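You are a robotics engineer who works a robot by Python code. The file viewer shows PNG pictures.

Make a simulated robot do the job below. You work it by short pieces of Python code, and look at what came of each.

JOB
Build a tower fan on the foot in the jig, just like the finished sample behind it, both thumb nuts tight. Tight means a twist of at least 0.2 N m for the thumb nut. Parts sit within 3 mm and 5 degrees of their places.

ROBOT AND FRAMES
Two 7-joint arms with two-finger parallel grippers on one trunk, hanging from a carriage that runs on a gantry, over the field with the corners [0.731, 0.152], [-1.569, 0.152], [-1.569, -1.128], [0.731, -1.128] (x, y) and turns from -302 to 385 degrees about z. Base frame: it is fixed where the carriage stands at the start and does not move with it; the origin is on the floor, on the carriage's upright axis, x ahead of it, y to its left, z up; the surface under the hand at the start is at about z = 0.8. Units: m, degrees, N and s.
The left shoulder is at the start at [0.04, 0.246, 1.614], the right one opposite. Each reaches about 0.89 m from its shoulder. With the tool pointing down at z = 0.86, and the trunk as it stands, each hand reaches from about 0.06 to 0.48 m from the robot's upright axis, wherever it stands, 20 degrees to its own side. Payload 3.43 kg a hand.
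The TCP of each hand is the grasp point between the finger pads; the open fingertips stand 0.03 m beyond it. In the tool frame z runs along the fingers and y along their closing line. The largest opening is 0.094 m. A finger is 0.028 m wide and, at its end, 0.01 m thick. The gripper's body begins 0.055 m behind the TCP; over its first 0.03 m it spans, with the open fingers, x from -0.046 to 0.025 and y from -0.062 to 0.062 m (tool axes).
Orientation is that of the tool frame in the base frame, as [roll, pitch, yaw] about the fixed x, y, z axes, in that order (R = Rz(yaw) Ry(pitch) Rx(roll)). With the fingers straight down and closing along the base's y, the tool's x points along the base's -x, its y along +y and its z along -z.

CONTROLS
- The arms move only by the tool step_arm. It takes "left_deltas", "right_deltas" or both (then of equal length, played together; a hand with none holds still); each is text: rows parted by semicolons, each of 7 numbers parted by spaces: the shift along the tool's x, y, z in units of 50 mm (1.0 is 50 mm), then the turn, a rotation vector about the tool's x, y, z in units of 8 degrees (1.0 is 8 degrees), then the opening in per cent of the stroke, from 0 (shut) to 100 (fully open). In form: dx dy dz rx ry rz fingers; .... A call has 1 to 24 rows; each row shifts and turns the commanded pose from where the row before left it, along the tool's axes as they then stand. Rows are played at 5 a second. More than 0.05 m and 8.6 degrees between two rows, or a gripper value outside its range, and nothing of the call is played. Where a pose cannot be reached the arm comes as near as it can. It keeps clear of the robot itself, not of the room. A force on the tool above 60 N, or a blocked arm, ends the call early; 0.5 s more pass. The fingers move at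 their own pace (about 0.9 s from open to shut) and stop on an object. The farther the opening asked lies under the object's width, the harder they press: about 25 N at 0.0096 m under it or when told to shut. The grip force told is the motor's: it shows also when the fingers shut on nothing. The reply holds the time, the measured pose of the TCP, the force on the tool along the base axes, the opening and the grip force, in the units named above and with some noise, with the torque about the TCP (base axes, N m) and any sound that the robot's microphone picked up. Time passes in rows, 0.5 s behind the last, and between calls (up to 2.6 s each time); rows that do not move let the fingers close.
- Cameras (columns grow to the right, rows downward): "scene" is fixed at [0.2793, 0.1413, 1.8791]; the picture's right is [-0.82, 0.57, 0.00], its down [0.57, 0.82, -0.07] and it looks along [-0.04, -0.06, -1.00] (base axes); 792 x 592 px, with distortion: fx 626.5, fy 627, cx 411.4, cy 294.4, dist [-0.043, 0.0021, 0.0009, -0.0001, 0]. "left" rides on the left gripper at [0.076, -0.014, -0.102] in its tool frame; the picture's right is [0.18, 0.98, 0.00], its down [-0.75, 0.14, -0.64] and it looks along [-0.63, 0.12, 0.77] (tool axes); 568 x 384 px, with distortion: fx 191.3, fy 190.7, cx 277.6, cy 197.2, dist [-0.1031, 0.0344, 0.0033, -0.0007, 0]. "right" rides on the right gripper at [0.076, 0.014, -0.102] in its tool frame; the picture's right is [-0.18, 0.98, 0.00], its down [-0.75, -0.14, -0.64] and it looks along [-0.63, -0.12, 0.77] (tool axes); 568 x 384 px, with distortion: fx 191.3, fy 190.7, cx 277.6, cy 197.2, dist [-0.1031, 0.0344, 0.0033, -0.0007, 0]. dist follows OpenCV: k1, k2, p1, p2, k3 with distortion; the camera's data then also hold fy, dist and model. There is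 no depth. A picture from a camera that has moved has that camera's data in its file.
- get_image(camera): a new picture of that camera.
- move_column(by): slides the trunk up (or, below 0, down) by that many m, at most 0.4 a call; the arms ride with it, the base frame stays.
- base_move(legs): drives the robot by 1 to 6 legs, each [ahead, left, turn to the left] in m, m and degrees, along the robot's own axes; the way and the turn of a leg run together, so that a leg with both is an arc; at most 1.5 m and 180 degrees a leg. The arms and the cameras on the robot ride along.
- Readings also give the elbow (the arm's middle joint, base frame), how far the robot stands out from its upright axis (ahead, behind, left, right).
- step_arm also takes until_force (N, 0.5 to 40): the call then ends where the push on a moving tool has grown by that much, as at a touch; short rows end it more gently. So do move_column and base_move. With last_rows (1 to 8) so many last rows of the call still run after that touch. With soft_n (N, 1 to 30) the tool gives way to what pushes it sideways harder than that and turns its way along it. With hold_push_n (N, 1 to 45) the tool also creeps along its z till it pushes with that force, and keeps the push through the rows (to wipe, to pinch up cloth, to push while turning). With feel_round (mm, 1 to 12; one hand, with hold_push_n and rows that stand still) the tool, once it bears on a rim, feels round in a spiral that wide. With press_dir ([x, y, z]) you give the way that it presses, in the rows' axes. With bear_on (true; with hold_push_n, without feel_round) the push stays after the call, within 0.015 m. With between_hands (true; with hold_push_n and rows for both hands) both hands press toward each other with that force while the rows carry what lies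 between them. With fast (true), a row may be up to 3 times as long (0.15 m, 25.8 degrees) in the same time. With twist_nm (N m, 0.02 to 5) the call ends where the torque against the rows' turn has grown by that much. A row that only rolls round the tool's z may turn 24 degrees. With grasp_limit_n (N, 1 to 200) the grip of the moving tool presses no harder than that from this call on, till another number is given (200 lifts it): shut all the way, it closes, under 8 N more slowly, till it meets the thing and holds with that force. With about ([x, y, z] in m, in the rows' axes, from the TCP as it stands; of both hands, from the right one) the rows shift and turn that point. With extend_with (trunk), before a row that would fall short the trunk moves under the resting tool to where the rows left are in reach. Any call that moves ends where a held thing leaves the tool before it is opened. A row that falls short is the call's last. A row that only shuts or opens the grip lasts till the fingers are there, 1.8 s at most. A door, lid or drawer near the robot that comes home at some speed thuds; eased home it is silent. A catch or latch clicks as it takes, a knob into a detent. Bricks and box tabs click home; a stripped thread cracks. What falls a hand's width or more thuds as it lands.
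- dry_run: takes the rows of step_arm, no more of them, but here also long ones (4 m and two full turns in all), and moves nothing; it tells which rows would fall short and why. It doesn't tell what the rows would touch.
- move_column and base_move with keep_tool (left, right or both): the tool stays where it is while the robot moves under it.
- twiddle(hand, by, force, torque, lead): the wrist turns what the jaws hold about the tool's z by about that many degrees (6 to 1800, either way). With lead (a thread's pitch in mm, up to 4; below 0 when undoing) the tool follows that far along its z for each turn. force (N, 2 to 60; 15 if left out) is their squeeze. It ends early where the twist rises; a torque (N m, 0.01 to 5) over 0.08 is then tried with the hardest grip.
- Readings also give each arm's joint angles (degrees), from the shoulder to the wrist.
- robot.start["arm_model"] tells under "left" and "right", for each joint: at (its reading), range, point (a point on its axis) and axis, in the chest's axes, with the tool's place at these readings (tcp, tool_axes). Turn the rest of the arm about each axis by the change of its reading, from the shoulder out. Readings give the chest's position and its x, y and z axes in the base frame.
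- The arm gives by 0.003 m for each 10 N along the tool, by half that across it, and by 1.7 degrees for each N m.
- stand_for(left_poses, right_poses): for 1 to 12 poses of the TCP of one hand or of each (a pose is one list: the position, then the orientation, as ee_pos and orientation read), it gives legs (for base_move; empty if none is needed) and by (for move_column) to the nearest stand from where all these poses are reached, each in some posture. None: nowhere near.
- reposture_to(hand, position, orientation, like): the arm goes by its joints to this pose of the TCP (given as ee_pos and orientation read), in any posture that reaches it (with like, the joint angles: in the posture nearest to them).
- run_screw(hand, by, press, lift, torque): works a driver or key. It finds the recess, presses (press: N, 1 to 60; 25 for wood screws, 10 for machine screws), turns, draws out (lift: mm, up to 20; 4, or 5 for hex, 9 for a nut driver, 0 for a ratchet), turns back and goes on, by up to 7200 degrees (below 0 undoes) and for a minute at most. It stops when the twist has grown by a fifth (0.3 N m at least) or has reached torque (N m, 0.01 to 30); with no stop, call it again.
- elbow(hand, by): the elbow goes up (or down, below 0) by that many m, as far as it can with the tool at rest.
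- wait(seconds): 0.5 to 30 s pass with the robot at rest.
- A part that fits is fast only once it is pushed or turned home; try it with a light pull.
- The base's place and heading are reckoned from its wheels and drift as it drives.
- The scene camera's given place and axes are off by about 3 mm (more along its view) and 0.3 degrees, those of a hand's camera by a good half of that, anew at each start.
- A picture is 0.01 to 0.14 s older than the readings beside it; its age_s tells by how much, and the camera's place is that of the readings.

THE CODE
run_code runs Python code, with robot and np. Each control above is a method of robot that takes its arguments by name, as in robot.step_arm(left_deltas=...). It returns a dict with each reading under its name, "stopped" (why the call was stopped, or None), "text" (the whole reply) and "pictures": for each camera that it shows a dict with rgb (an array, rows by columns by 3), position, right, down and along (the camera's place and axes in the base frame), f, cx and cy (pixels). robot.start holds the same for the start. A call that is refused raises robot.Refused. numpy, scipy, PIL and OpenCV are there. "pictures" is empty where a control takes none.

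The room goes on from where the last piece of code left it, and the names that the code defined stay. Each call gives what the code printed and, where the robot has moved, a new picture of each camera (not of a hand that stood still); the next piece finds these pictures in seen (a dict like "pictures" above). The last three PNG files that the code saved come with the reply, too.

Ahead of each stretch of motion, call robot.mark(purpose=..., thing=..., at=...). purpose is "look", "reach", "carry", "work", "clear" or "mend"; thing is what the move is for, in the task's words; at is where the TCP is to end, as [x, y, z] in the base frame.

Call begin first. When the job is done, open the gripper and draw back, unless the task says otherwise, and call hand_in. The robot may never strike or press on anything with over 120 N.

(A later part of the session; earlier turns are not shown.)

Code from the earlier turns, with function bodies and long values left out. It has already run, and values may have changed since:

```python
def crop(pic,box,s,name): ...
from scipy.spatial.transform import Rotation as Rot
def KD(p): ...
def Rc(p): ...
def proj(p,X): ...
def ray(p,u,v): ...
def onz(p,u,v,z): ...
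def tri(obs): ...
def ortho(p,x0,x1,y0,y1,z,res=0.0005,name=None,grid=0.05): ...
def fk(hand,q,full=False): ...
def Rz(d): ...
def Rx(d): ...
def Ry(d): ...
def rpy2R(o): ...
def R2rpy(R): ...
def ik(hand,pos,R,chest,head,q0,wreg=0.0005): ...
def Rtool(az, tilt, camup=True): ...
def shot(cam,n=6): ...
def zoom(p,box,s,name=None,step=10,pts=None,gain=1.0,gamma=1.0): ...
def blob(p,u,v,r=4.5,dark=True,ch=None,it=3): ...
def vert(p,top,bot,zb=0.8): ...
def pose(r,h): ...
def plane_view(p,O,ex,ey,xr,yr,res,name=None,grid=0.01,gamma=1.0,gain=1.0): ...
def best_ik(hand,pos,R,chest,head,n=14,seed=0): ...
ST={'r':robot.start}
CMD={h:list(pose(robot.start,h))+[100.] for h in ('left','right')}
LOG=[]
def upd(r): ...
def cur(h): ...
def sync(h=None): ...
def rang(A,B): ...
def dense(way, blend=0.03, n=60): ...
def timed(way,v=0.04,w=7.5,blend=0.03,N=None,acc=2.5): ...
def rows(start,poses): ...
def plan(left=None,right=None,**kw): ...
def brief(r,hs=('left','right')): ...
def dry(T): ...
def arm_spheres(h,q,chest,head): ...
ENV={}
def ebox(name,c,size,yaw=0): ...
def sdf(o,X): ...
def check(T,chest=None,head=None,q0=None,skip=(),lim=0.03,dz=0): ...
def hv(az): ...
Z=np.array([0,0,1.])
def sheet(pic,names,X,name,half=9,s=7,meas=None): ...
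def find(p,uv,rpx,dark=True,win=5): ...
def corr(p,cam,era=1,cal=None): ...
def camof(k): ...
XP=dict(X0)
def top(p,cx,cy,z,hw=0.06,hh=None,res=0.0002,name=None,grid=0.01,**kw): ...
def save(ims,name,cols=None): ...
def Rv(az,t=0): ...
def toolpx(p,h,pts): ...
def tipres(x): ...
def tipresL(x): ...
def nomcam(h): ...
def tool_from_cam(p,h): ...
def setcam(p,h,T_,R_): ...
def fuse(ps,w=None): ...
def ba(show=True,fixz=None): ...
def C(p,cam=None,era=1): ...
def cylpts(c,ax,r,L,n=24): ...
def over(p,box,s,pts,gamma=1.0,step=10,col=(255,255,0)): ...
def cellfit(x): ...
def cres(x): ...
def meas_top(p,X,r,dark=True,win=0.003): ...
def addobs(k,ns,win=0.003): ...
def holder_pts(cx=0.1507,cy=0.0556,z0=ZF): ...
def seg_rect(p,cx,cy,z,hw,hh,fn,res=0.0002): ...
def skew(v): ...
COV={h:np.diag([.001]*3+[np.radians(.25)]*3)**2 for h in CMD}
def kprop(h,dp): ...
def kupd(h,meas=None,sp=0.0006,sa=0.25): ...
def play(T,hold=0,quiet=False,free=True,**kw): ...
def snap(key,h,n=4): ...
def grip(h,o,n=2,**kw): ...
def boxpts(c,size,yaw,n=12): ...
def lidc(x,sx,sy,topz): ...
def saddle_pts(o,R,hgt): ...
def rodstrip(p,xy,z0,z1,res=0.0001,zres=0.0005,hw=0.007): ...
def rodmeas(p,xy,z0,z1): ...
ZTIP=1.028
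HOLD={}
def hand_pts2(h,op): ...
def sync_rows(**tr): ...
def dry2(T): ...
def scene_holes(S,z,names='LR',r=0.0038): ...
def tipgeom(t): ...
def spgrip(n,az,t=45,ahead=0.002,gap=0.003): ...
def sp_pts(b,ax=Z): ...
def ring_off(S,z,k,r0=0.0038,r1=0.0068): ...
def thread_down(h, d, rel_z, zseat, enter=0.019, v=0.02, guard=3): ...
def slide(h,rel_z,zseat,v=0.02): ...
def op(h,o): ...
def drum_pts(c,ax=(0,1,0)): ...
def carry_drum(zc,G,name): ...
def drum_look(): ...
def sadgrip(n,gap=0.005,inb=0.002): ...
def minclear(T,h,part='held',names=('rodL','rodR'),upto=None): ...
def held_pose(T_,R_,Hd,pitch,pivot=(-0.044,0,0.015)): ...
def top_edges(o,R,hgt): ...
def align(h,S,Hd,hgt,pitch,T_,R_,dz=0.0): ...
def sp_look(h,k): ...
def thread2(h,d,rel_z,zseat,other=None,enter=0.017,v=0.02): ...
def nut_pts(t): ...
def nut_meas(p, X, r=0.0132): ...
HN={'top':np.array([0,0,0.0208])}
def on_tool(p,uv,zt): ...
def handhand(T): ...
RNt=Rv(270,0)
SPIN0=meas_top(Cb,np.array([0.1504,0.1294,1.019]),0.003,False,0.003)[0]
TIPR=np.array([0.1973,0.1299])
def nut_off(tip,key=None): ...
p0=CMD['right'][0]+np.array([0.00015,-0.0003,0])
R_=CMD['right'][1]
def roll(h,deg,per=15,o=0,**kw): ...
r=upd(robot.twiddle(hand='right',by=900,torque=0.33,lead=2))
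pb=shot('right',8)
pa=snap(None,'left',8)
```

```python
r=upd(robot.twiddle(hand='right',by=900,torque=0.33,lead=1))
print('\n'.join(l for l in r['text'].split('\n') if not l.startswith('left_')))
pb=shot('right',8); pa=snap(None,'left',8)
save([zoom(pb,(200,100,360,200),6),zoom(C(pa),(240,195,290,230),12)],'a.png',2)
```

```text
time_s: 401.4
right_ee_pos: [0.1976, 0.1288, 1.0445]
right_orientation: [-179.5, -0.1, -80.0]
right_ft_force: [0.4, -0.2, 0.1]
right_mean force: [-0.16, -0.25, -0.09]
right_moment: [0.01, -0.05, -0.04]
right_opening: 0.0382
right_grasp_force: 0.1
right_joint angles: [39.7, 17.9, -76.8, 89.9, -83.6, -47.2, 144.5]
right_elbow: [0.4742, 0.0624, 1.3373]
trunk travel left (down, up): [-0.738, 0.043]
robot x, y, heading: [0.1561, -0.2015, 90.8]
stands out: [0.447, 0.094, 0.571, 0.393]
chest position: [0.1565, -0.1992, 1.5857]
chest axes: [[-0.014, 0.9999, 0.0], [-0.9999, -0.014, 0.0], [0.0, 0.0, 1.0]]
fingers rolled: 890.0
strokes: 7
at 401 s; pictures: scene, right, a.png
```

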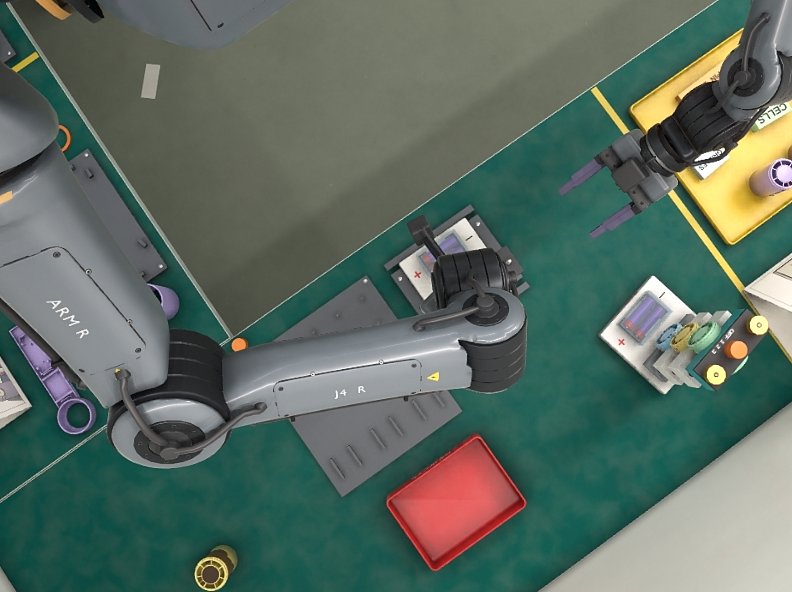

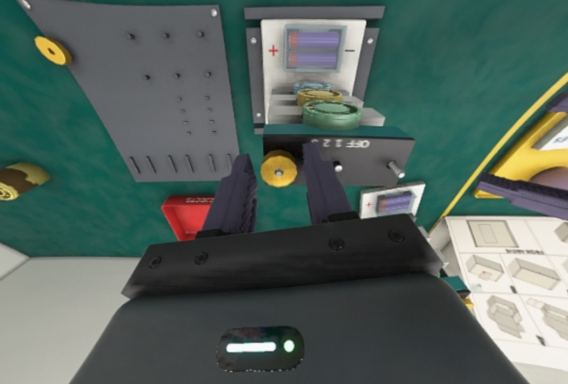

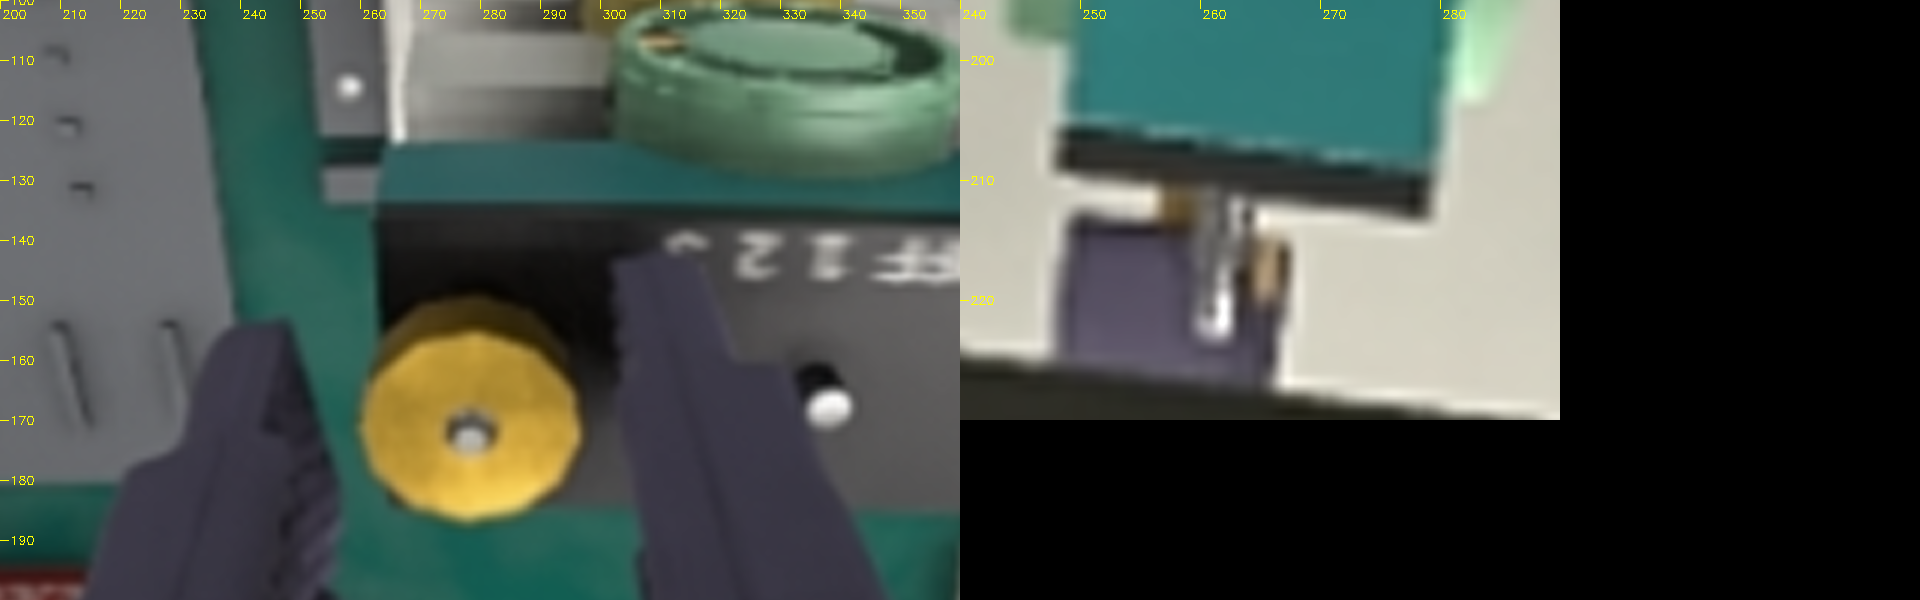

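```python
def resync(h):
    p,R=cur(h); CMD[h][0]=p.copy(); CMD[h][1]=R.copy(); COV[h]=np.diag([0.0007]*3+[np.radians(0.25)]*3)**2
resync('right'); op('right',41)
pb=snap('N5','right',12); Cb=C(pb); Tr,Rr=pb['tcp']; pa=snap('W1','left',16); Ca=C(pa)
print(Tr, meas_top(Cb,SPIN0,0.003,False,0.004)[0]-SPIN0)
for z in (1.025,1.027,1.028):
    print(z,nut_meas(Cb,np.array([0.1973,0.1298,z]))[:2], meas_top(Cb,np.array([0.1973,0.1298,z]),0.002,False,0.002)[0])
i1=plane_view(Ca,(0.1972,0,0),(0,1,0),(0,0,1),(0.10,0.16),(0.995,1.04),0.0001,None,0.005)
i2=plane_view(Ca,(0.1052,0,0),(0,1,0),(0,0,1),(0.10,0.16),(0.995,1.04),0.0001,None,0.005)
save([top(Cb,0.1973,0.13,1.028,0.02,res=0.00007,grid=0.002),i1,i2],'a.png',3)
```

```text
[0.1976 0.1286 1.0447] [0.0014 0.0007 0.    ]
1.025 (array([0.1977, 0.13  , 1.025 ]), np.float64(0.02676424046872996)) [0.1977 0.1329 1.025 ]
1.027 (array([0.1976, 0.1287, 1.027 ]), np.float64(0.026287844394415637)) [0.1976 0.1318 1.027 ]
1.028 (array([0.1976, 0.1281, 1.028 ]), np.float64(0.02606067354381278)) [0.1976 0.1312 1.028 ]
at 401 s; pictures: a.png
```

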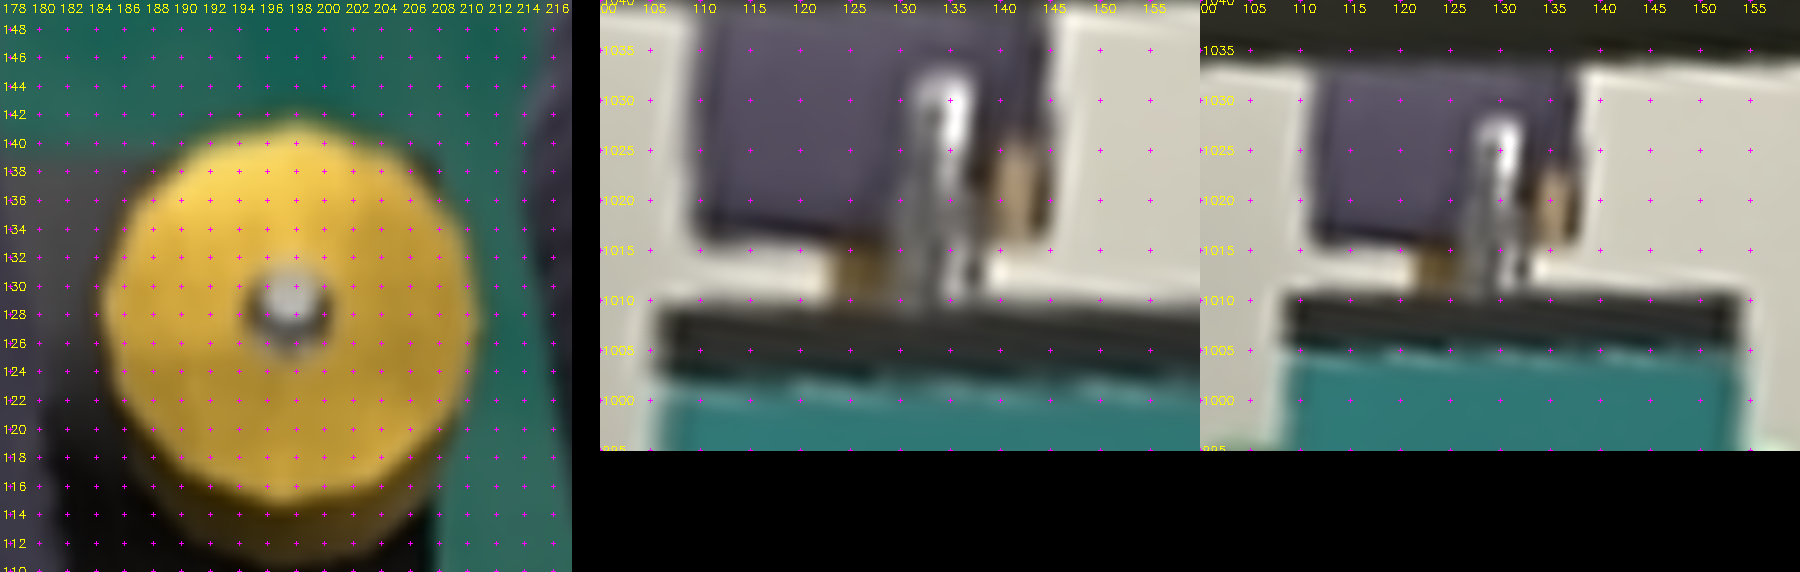

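```python
r=upd(robot.twiddle(hand='right',by=720,torque=0.33,lead=0.7))
print('\n'.join(l for l in r['text'].split('\n') if not l.startswith('left_')))
resync('right')
pb=snap('N6','right',12); Cb=C(pb); pa=snap('W2','left',16); Ca=C(pa)
print(nut_meas(Cb,np.array([0.1973,0.1298,1.028]))[:2])
i1=plane_view(Ca,(0.1972,0,0),(0,1,0),(0,0,1),(0.10,0.16),(0.995,1.04),0.0001,None,0.005)
save([top(Cb,0.1973,0.13,1.028,0.02,res=0.00007,grid=0.002),i1],'a.png',2)
```

```text
time_s: 462.4
right_ee_pos: [0.1983, 0.1283, 1.0451]
right_orientation: [179.9, -0.4, -101.3]
right_ft_force: [-0.4, 0.8, -0.2]
right_mean force: [-0.6, 0.46, -0.06]
right_moment: [0.0, 0.0, -0.02]
right_opening: 0.0409
right_grasp_force: 0.1
right_joint angles: [39.2, 18.4, -75.9, 90.5, -83.5, -47.0, 165.1]
right_elbow: [0.4813, 0.0569, 1.3339]
trunk travel left (down, up): [-0.739, 0.042]
robot x, y, heading: [0.1561, -0.2015, 90.8]
stands out: [0.448, 0.094, 0.571, 0.397]
chest position: [0.1565, -0.1992, 1.5856]
chest axes: [[-0.014, 0.9999, 0.0], [-0.9999, -0.014, 0.0], [0.0, 0.0, 1.0]]
fingers rolled: 540.0
strokes: 7
(array([0.1971, 0.1269, 1.028 ]), np.float64(0.025653694780337414))
at 462 s; pictures: scene, right, a.png
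```

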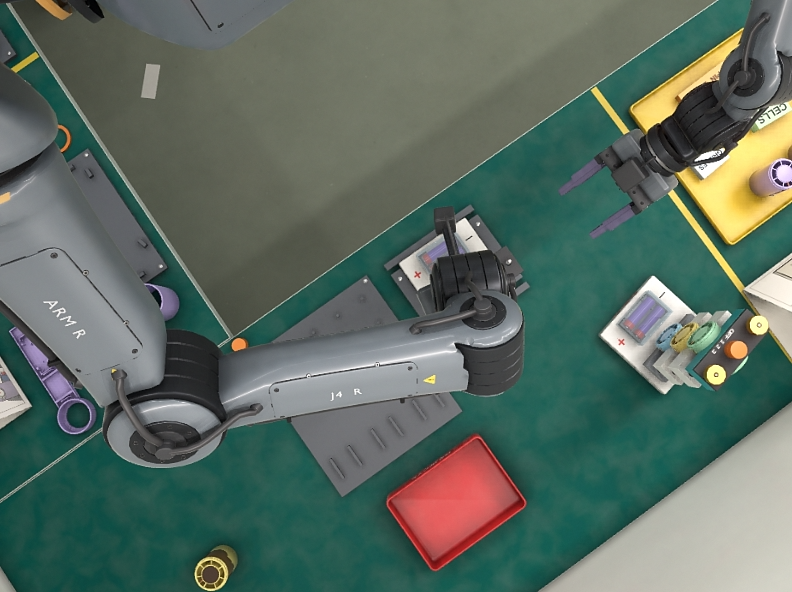

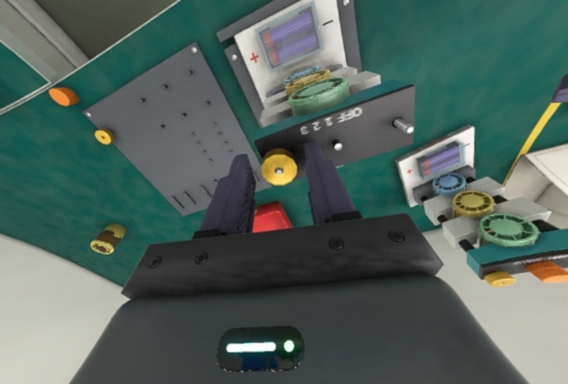

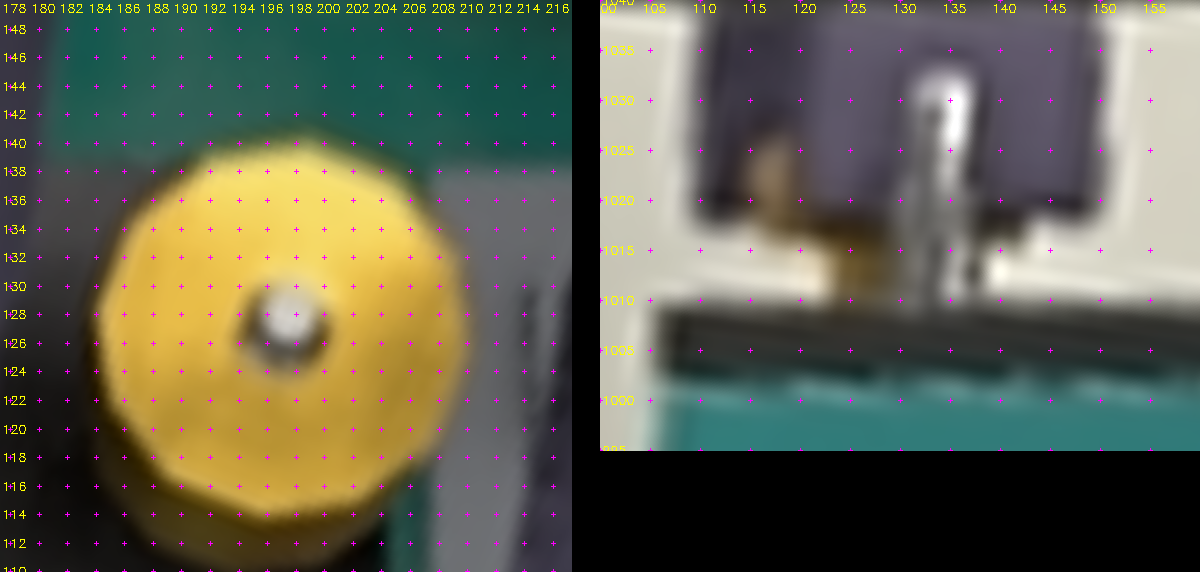

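```python
print({k:v for k,v in r.items() if k not in('pictures','text') and not k.startswith(('left_','right_'))})
print(r['text'])
for l in LOG[-4:]: print({k:v for k,v in l.items() if k in('stopped','time_s','fingers rolled','strokes','sound')})
```

```text
{'stopped': None, 'time_s': 462.4, 'trunk travel left (down, up)': [-0.739, 0.042], 'robot x, y, heading': [0.1561, -0.2015, 90.8], 'stands out': [0.448, 0.094, 0.571, 0.397], 'chest position': [0.1565, -0.1992, 1.5856], 'chest axes': [[-0.014, 0.9999, 0.0], [-0.9999, -0.014, 0.0], [0.0, 0.0, 1.0]], 'fingers rolled': 540.0, 'strokes': 7}
time_s: 462.4
left_ee_pos: [-0.0496, 0.1304, 0.9959]
left_orientation: [179.8, 44.9, 179.5]
left_ft_force: [0.0, -0.1, 0.7]
left_mean force: [0.18, 0.17, -0.02]
left_moment: [0.01, -0.01, 0.02]
left_opening: 0.0659
left_grasp_force: 0.1
left_joint angles: [27.0, 52.2, -74.3, 84.8, -36.1, 14.1, 12.3]
left_elbow: [-0.3379, -0.0557, 1.384]
right_ee_pos: [0.1983, 0.1283, 1.0451]
right_orientation: [179.9, -0.4, -101.3]
right_ft_force: [-0.4, 0.8, -0.2]
right_mean force: [-0.6, 0.46, -0.06]
right_moment: [0.0, 0.0, -0.02]
right_opening: 0.0409
right_grasp_force: 0.1
right_joint angles: [39.2, 18.4, -75.9, 90.5, -83.5, -47.0, 165.1]
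right_elbow: [0.4813, 0.0569, 1.3339]
trunk travel left (down, up): [-0.739, 0.042]
robot x, y, heading: [0.1561, -0.2015, 90.8]
stands out: [0.448, 0.094, 0.571, 0.397]
chest position: [0.1565, -0.1992, 1.5856]
chest axes: [[-0.014, 0.9999, 0.0], [-0.9999, -0.014, 0.0], [0.0, 0.0, 1.0]]
fingers rolled: 540.0
strokes: 7
{'stopped': None, 'time_s': 273.5}
{'stopped': None, 'time_s': 341.1, 'fingers rolled': 900.0, 'strokes': 7}
{'stopped': None, 'time_s': 401.4, 'fingers rolled': 890.0, 'strokes': 7}
{'stopped': None, 'time_s': 462.4, 'fingers rolled': 540.0, 'strokes': 7}
at 462 s; pictures: none, as the robot has not moved
```

```python
op('right',44)
r=play({'right':[(CMD['right'][0]+np.array([-0.0008,0.0002,0]),CMD['right'][1],44)]},free=False,quiet=True)
r=upd(robot.twiddle(hand='right',by=180,torque=0.33,lead=0.7))
print(r['stopped']); print('\n'.join(l for l in r['text'].split('\n') if not l.startswith('left_')))
resync('right')
pb=snap('N7','right',12); Cb=C(pb); pa=snap('W3','left',16); Ca=C(pa)
print(nut_meas(Cb,np.array([0.1973,0.1298,1.028]))[:2])
i1=plane_view(Ca,(0.1972,0,0),(0,1,0),(0,0,1),(0.10,0.16),(0.995,1.04),0.0001,None,0.005)
save([top(Cb,0.1973,0.13,1.028,0.02,res=0.00007,grid=0.002),i1],'a.png',2)
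```

```text
None
time_s: 487.9
right_ee_pos: [0.198, 0.1286, 1.0465]
right_orientation: [179.7, 0.7, 78.4]
right_ft_force: [-0.1, 0.3, -0.4]
right_mean force: [-0.18, -0.27, 0.14]
right_moment: [-0.02, -0.02, -0.05]
right_opening: 0.0384
right_grasp_force: 0.0
right_joint angles: [56.9, 17.7, -100.1, 93.1, -70.9, -31.8, -4.8]
right_elbow: [0.4712, 0.1176, 1.4003]
trunk travel left (down, up): [-0.738, 0.043]
robot x, y, heading: [0.1561, -0.2015, 90.8]
stands out: [0.436, 0.094, 0.571, 0.388]
chest position: [0.1565, -0.1992, 1.5852]
chest axes: [[-0.014, 0.9999, 0.0], [-0.9999, -0.014, 0.0], [0.0, 0.0, 1.0]]
fingers rolled: 180.0
strokes: 3
(array([0.1971, 0.1251, 1.028 ]), np.float64(0.03218848675424551))
at 488 s; pictures: scene, right, a.png
```

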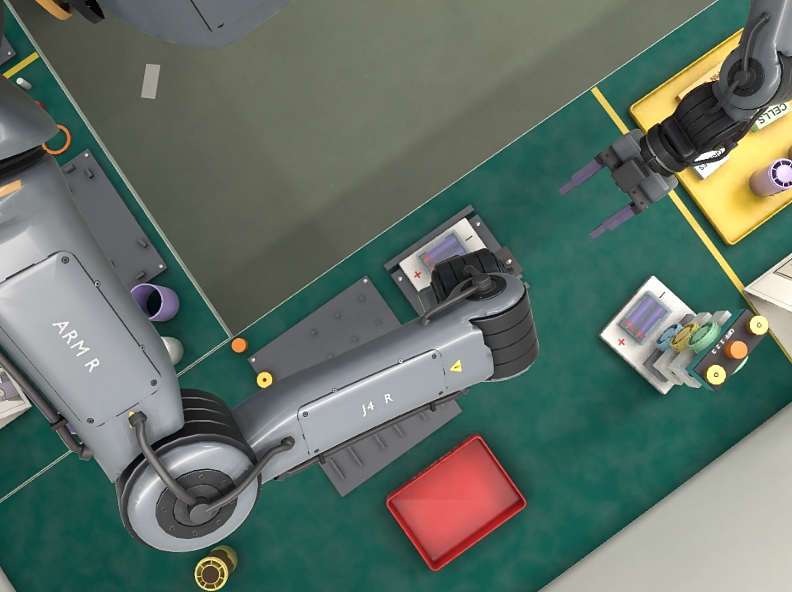

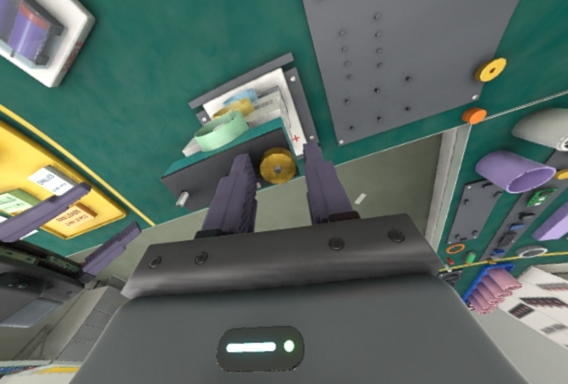

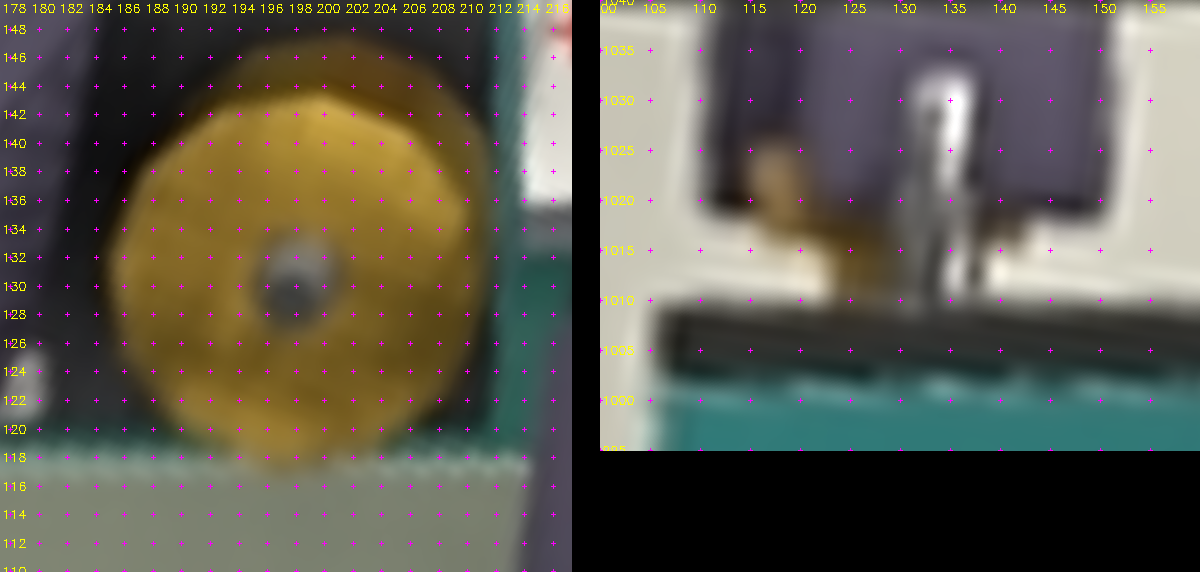

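```python
Tr,Rr=pb['tcp']; azn=np.degrees(np.arctan2(-Rr[1,0],-Rr[0,0])); Rv0=Rv(azn,0); print(azn,rang(Rv0,Rr))
tgt=np.array([0.1976,0.1294,1.0438])
p0,R0=CMD['right'][:2]; op('right',41)
robot.mark(purpose='work',thing='first thumb nut',at=[float(x) for x in tgt])
r=play({'right':[(p0+(tgt-Tr)*[0.8,0.8,1],Rv0@Rr.T@R0,41)]*2+[(p0+(tgt-Tr)*[0.8,0.8,1],Rv0@Rr.T@R0,0)]*3},free=False)
y0=ST['r']['right_orientation'][2]
r=upd(robot.step_arm(right_deltas='; '.join(['0 0 0 0 0 0.25 0']*12),twist_nm=0.28)); brief(r,['right']); print(y0,r['right_orientation'])
pb=snap('N8','right',8); save([top(C(pb),0.1973,0.13,1.0255,0.02,res=0.00007,grid=0.002)],'a.png')
```

```text
-101.60302833990984 0.7419698626238547
t 489.6 stopped: None | base [0.1561, -0.2015, 90.8] chest [0.1564, -0.1992, 1.5852]
  right [0.1975 0.131  1.0446] err mm [-0.3  2.   1. ] deg [ 0.02  0.01 -0.1 ] F [-1.1, -1.1, -0.1] M [0.01, 0.01, -0.03] open 0.0245 grip 24.8 q [56.6, 17.8, -100.4, 93.0, -70.0, -32.7, -5.2]
  >> left_mean force: [-0.1, -0.09, -0.12] | right_mean force: [-0.69, 0.22, -0.01] | right joints allow a turn about the tool's z of: [180.0, -190.0]
t 490.7 stopped: stopped in row 3 (right hand): the torque grew by the amount asked; the commanded pose is now the measured one | base [0.1561, -0.2015, 90.8] chest [0.1565, -0.1993, 1.5852]
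  right [0.1975 0.1306 1.0446] err mm [-0.3  1.6  1. ] deg [ 0.12 -0.01 -3.6 ] F [0.5, -0.9, 0.3] M [-0.02, 0.01, -0.08] open 0.0244 grip 25.0 q [56.1, 17.8, -99.7, 92.9, -70.5, -33.1, -1.9]
  >> right joints allow a turn about the tool's z of: [180.0, -190.0] | stopped in row 3 (right hand): the torque grew by the amount asked; the commanded pose is now the measured one
78.3 [-180.0, -0.1, 74.8]
at 491 s; pictures: scene, right, a.png
```

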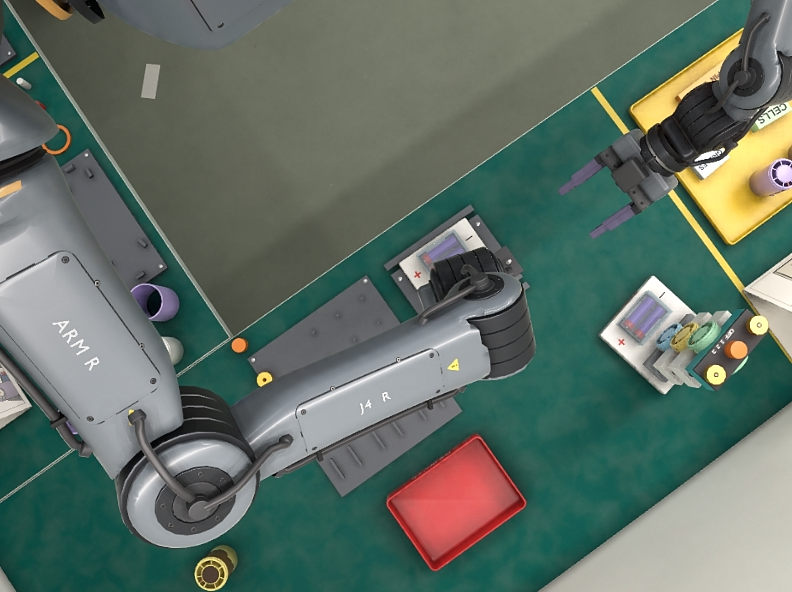

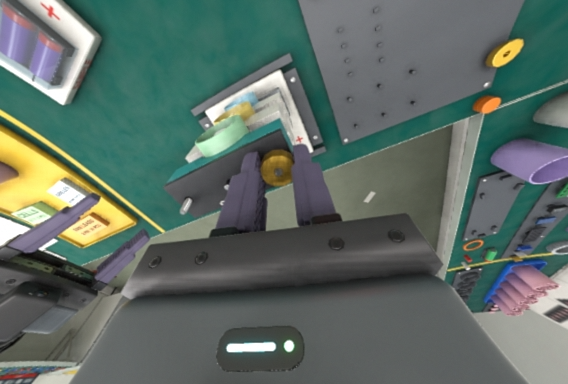

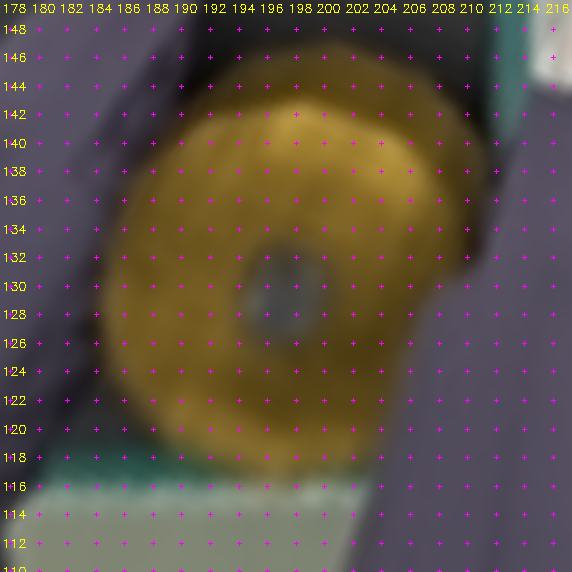

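```python
resync('right'); op('right',0); HOLD.pop('right',None)
ebox('nutR',(0.1973,0.1298,1.0185),(0.027,0.027,0.015))
pr,Rr=CMD['right'][:2]
AZN=240; RN1=Rv(AZN,0); GN1=XP['nut1']*[1,1,0]+Z*(0.811+0.0297); preN1=GN1+Z*0.022
op('right',42)
wr=[(pr+np.array([0.003,0,0.035]),Rr,42),((0.33,0.10,1.065),Rv(248,0),42),((0.51,0.054,0.93),RN1,42),(preN1,RN1,42)]
br=[0.02,0.06,0.04]
tr=[(pr,Rr,42)]*2+plan(right=wr,v=0.035,blend=br)['right']
check({'right':plan(right=wr+[(GN1,RN1,42)],v=0.012,blend=br+[0.005])['right']},lim=0.03)
op('right',0)
T={'right':tr}
if dry2(T):
    robot.mark(purpose='reach',thing='second thumb nut',at=[float(x) for x in GN1])
    play(T)
    pb=snap('M0','right',8); Tr,Rr=pb['tcp']; S=shot('scene',6)
    for z in (0.819,0.820):
        c,d,hc,hd=nut_meas(C(pb),XP['nut1']*[1,1,0]+Z*z); print(z,c.round(4),round(d*1000,2),'tool',np.round(Rr.T@((c+hc)/2-Tr)*1000,2))
    save([over(C(pb),(220,100,340,220),6,nut_pts(XP['nut1'])),top(C(S),0.151,0.13,1.02,0.075,0.045)],'a.png',2)
```

```text
right 42 rows, ik err mm 0.0 q end [35, 46, -110, 71, -21, -17, -38] near: ['finger-nut1 2mm@40', 'finger-nutR 3mm@1', 'finger-plate 6mm@41', 'finger-pan 7mm@0', 'finger-table 11mm@41', 'finger-spindle 11mm@0', 'finger-cap 13mm@0', 'finger-rodR 15mm@1', 'finger-drum3 23mm@0']
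17 rows, dry: every row is in reach
t 495.4 stopped: None | base [0.1561, -0.2015, 90.8] chest [0.1563, -0.2004, 1.5846]
  right [0.5181 0.0492 0.8624] err mm [ 0.3 -3.  -0.3] deg [-0.35  0.2   0.6 ] F [0.3, -0.3, 0.2] M [-0.02, 0.01, 0.01] open 0.0392 grip 0.1 q [37.3, 48.9, -110.8, 76.8, -22.1, -19.1, -37.7]
  >> right joints allow a turn about the tool's z of: [360.0, -150.0]
code125:9: RuntimeWarning: Mean of empty slice.
  return np.array([X[0]+A[mf].mean(),X[1]+B[mf].mean(),X[2]]),2*np.sqrt(mf.sum()/np.pi)*res,np.array([X[0]+A[hole].mean(),X[1]+B[hole].mean(),X[2]]),2*np.sqrt(hole.sum()/np.pi)*res
numpy/_core/_methods.py:144: RuntimeWarning: invalid value encountered in scalar divide
  ret = ret.dtype.type(ret / rcount)
0.819 [0.5173 0.0518 0.819 ] 26.39 tool [nan nan nan]
0.82 [0.5177 0.0522 0.82  ] 26.2 tool [nan nan nan]
at 495 s; pictures: scene, right, a.png
```

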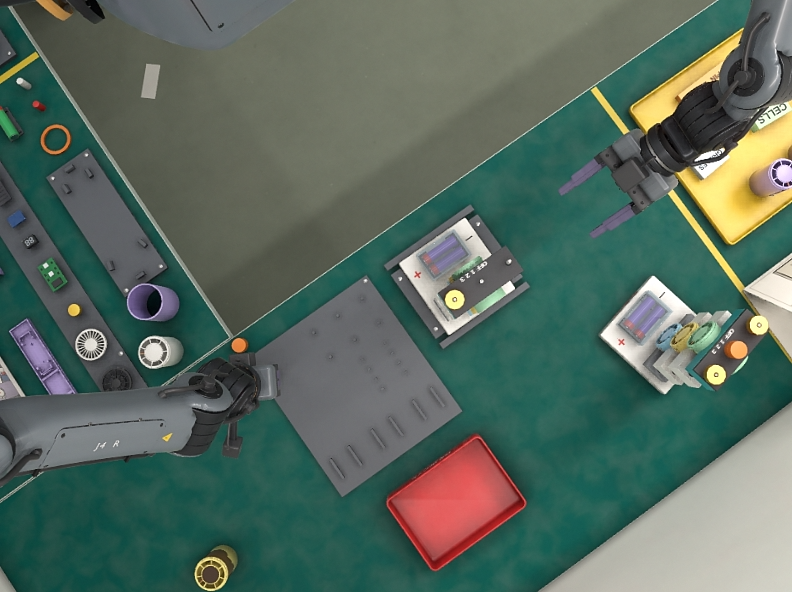

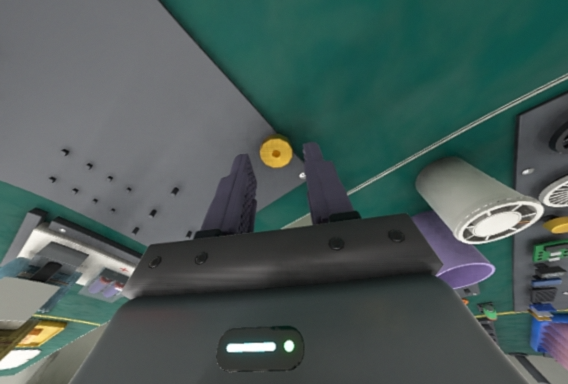

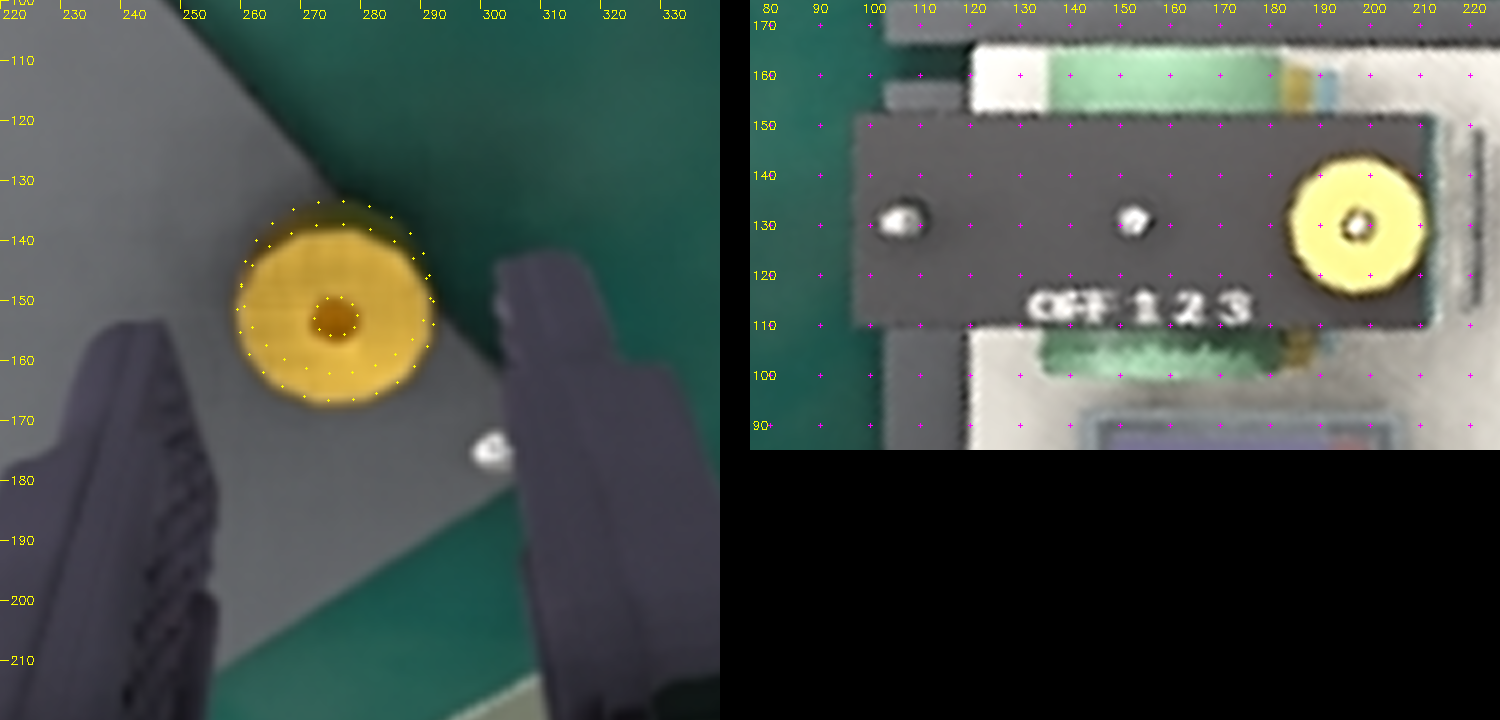

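```python
tgt=np.array([0.5176,0.0521,0.8397])
p0=CMD['right'][0]+(tgt-Tr)*[0.9,0.9,1]
play(plan(right=[(p0,RN1,42)],v=0.007))
pb=snap('M1','right',8); Tr,Rr=pb['tcp']
import warnings; warnings.simplefilter('ignore')
for z in (0.819,0.820):
    c,d,hc,hd=nut_meas(C(pb),XP['nut1']*[1,1,0]+Z*z); print(z,c.round(4),round(d*1000,2),'tool',np.round(Rr.T@(c-Tr)*1000,2))
save([over(C(pb),(220,110,340,220),6,nut_pts(XP['nut1']))],'a.png',2)
```

```text
t 496.9 stopped: None | base [0.1561, -0.2015, 90.8] chest [0.1563, -0.2003, 1.5846]
  right [0.5191 0.0561 0.8396] err mm [1.4 4.1 0. ] deg [ 0.12 -0.19  0.1 ] F [0.5, -0.3, 0.6] M [0.0, -0.01, -0.01] open 0.0392 grip 0.0 q [35.3, 45.0, -110.4, 69.9, -20.6, -16.9, -38.0]
  >> right joints allow a turn about the tool's z of: [360.0, -150.0]
0.819 [0.5175 0.0517 0.819 ] 26.64 tool [-3.82  0.61 20.75]
0.82 [0.5179 0.0522 0.82  ] 26.41 tool [-3.18  0.72 19.75]
at 497 s; pictures: scene, right, a.png
```

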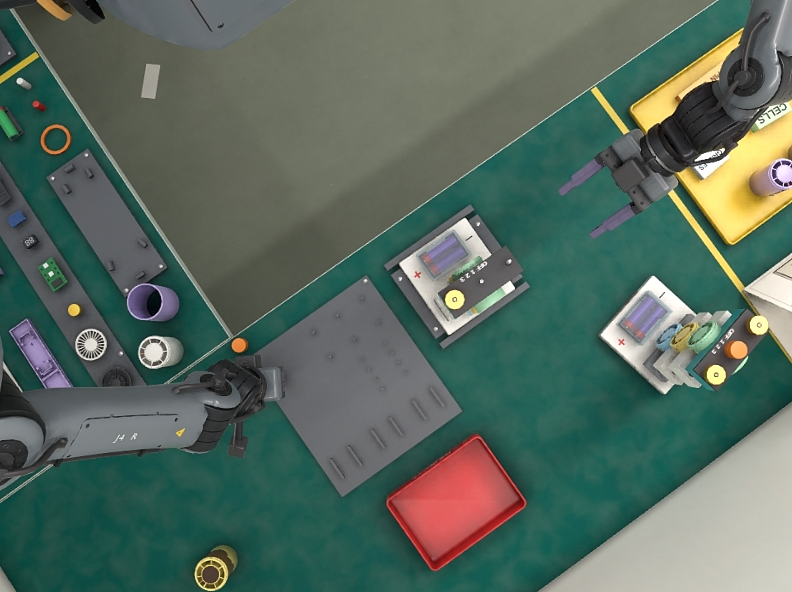

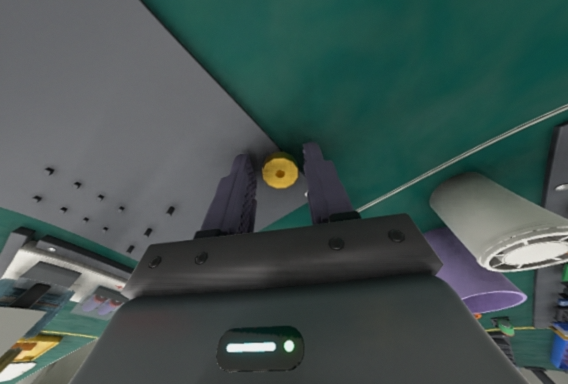

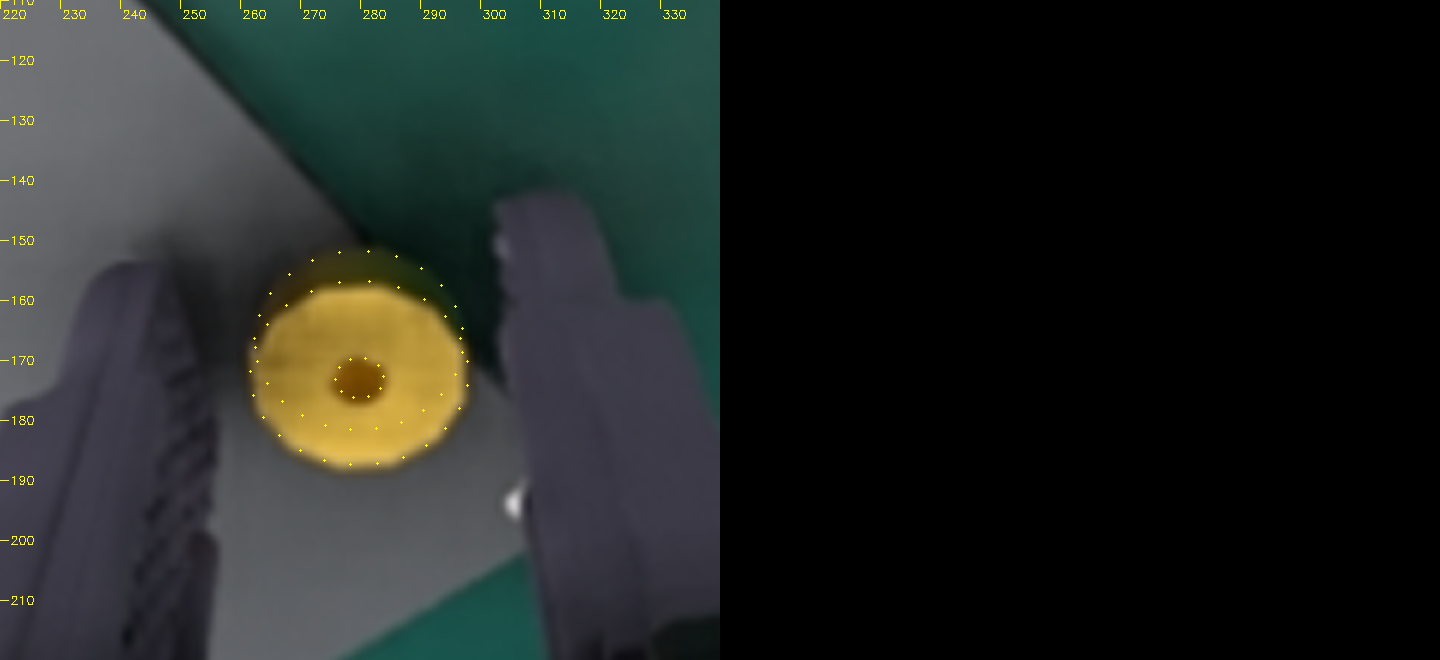

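```python
p0=CMD['right'][0]+Rr@np.array([-0.0035,0.00065,0])*0.75
play({'right':[(p0,CMD['right'][1],40)]*2},free=False)
pb=snap('M2','right',8); Tr,Rr=pb['tcp']
for z in (0.819,0.820):
    c,d,hc,hd=nut_meas(C(pb),XP['nut1']*[1,1,0]+Z*z); print(z,c.round(4),round(d*1000,2),'tool',np.round(Rr.T@(c-Tr)*1000,2))
```

```text
t 498.0 stopped: None | base [0.1561, -0.2015, 90.8] chest [0.1564, -0.2003, 1.5846]
  right [0.518  0.053  0.8392] err mm [ 0.5  1.5 -0.4] deg [-0.01 -0.11 -0.01] F [1.7, -0.7, -0.2] M [-0.01, 0.05, -0.02] open 0.0375 grip 0.1 q [35.1, 45.2, -110.5, 70.3, -20.4, -17.1, -38.0]
  >> right joints allow a turn about the tool's z of: [360.0, -150.0]
0.819 [0.5171 0.0518 0.819 ] 26.63 tool [-0.97 -0.47 20.52]
0.82 [0.5175 0.0523 0.82  ] 26.4 tool [-0.35 -0.36 19.52]
at 498 s; pictures: scene
```

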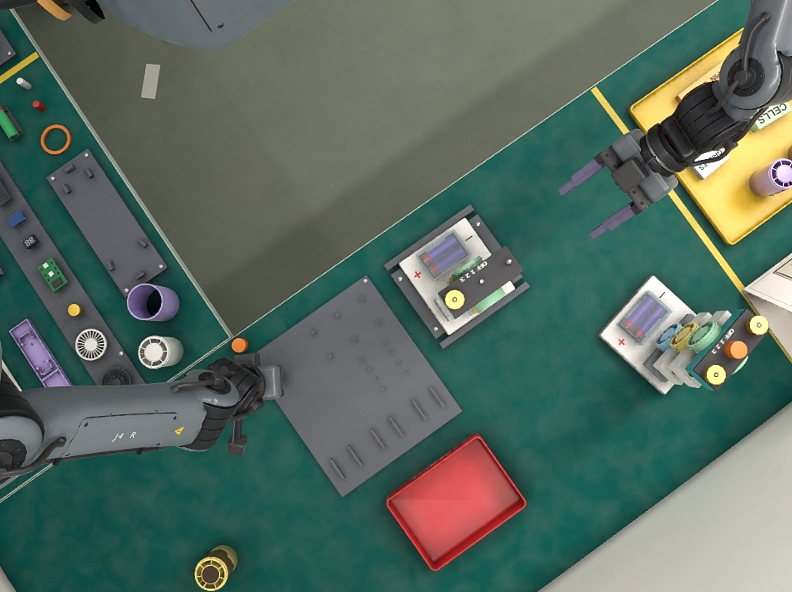

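```python
grip('right',0,4)
pb=snap('M3','right',8); Tr,Rr=pb['tcp']
HN['top']=np.array([-0.0004,0,0.0199]); NB=0.0343; ENV.pop('nut1',None)
HOLD['right']=(np.vstack([cylpts(HN['top']+Z*0.005,Z,0.0135,0.010,16),cylpts(HN['top']+Z*0.012,Z,0.007,0.005,10)]),26)
pr,Rr0=CMD['right'][:2]
hovN=np.array([0.1053,0.1298-0.014,ZTIP+0.006+NB])
wr=[(pr+np.array([-0.005,0,0.07]),Rr0,0),((0.36,0.085,1.085),Rv(255,0),0),(hovN+np.array([0.04,-0.002,0.018]),RNt,0),(hovN,RNt,0)]
br=[0.04,0.08,0.02]
T=plan(right=wr,v=0.04,w=8,blend=br)
res=check({'right':plan(right=wr,v=0.012,w=3,blend=br)['right']},lim=0.04); handhand(T); ok=dry2(T)
# the turning hand against the parked one
sv=list(CMD['right']); q_sv=ST['r']['right_joint angles']; ST['r']['right_joint angles']=list(res['right'])
handhand({'right':[(np.array([0.1053,0.1298,1.045]),Rv(a,0),42) for a in range(270,60,-15)]}); ST['r']['right_joint angles']=q_sv
save([over(C(pb),(220,110,340,220),6,nut_pts(Tr+Rr@HN['top']))],'a.png',1)
```

```text
t 499.6 stopped: None | base [0.1561, -0.2015, 90.8] chest [0.1564, -0.2003, 1.5846]
  right [0.518  0.053  0.8391] err mm [ 0.5  1.5 -0.5] deg [-0.01 -0.11 -0.01] F [0.6, -0.3, -0.5] M [-0.03, -0.02, 0.0] open 0.0259 grip 24.9 q [35.1, 45.2, -110.5, 70.3, -20.4, -17.1, -38.0]
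  >> left_mean force: [0.03, -0.02, -0.14] | right_mean force: [-0.13, 0.02, 0.16] | right joints allow a turn about the tool's z of: [360.0, -150.0]
right 49 rows, ik err mm 0.0 q end [59, 3, -101, 86, -75, -30, -7] near: ['held-plate 4mm@0', 'held-rodL 7mm@48', 'finger-plate 8mm@0', 'held-table 9mm@0', 'finger-rodL 13mm@47', 'finger-table 13mm@0', 'held-pan 23mm@48', 'finger-spindle 24mm@46', 'held-nutR 26mm@40', 'held-rodR 27mm@39', 'finger-pan 27mm@48', 'finger-rodR 28mm@41', 'held-spindle 28mm@44', 'held-cap 29mm@48', 'finger-nutR 30mm@36', 'finger-cap 33mm@48', 'finger-knob 35mm@0']
hand-hand min 112 mm ('body', 'body') row 15
16 rows, dry: every row is in reach
hand-hand min 97 mm ('body', 'body') row 2
at 500 s; pictures: scene, right, a.png
```

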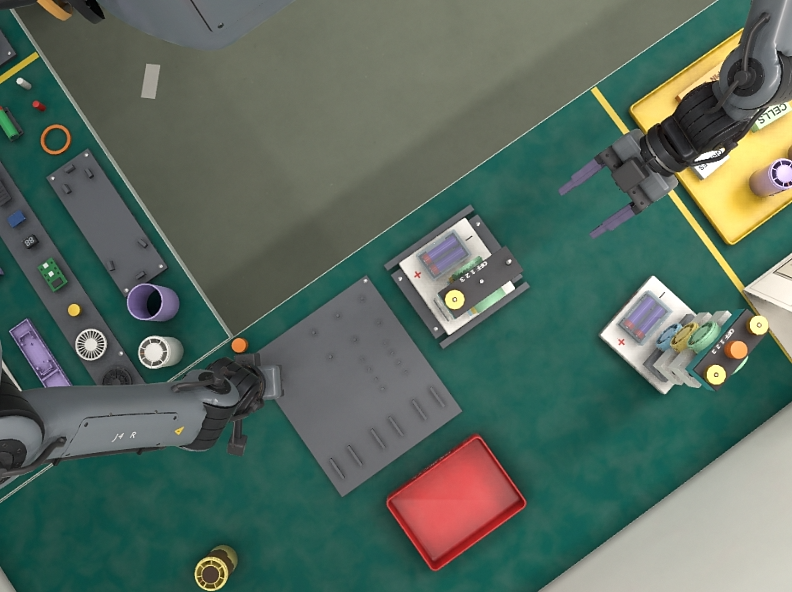

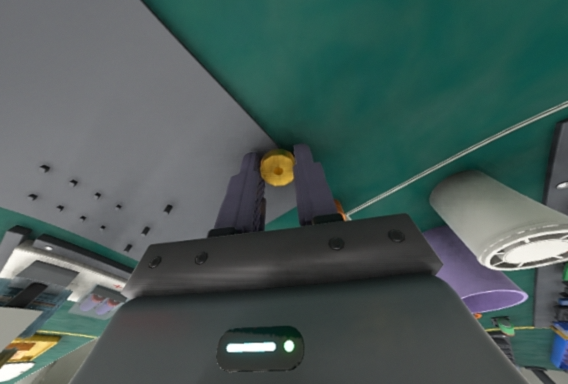

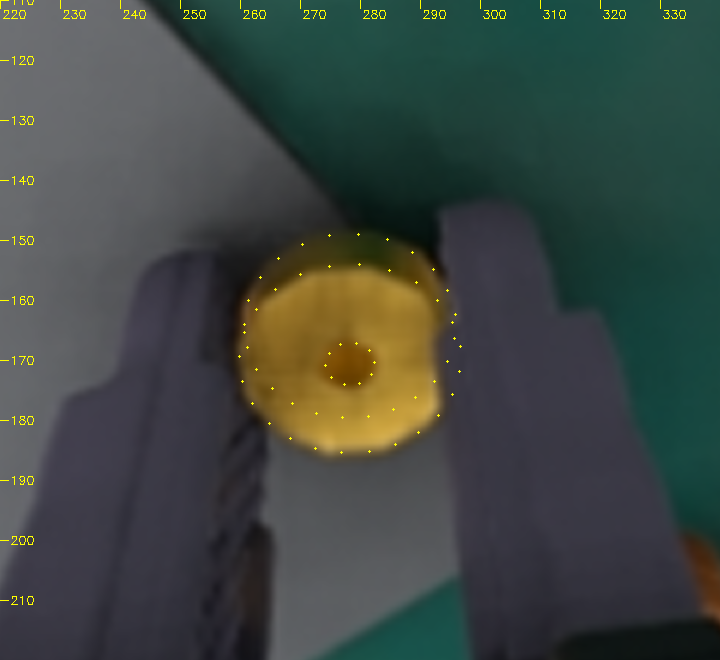

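```python
T=plan(right=wr,v=0.035,w=8,blend=br)
robot.mark(purpose='carry',thing='second thumb nut',at=[0.1053,0.1298,1.062])
play(T)
pb=snap('M4','right',10); Tr,Rr=pb['tcp']; Cb=C(pb)
print('tcp',Tr,np.degrees(Rot.from_matrix(Rr@RNt.T).as_rotvec()),'nut bottom',Tr+Rr@np.array([-0.0004,0,NB]))
sp=meas_top(Cb,np.array([0.1511,0.1298,1.019]),0.003,False,0.004)[0]; print(sp)
save([top(Cb,0.105,0.13,1.028,0.012,0.014,res=0.00005,grid=0.002),top(Cb,0.197,0.13,1.028,0.012,0.014,res=0.00005,grid=0.002),top(Cb,0.151,0.13,1.019,0.012,0.014,res=0.00005,grid=0.002)],'a.png',3)
```

```text
t 503.6 stopped: None | base [0.1561, -0.2015, 90.8] chest [0.156, -0.2014, 1.5861]
  right [0.1036 0.1164 1.065 ] err mm [-1.7  0.6 -3.3] deg [ 0.2 -0.4 -0. ] F [-0.9, 0.1, -0.3] M [-0.01, -0.01, -0.01] open 0.0242 grip 24.9 q [63.4, 0.8, -107.3, 86.2, -70.8, -25.6, -4.2]
  >> right joints allow a turn about the tool's z of: [180.0, -190.0]
tcp [0.1038 0.1163 1.0656] [ 0.1457 -0.3068  0.0085] nut bottom [0.1039 0.116  1.0313]
[0.1508 0.131  1.019 ]
at 504 s; pictures: scene, right, a.png
```

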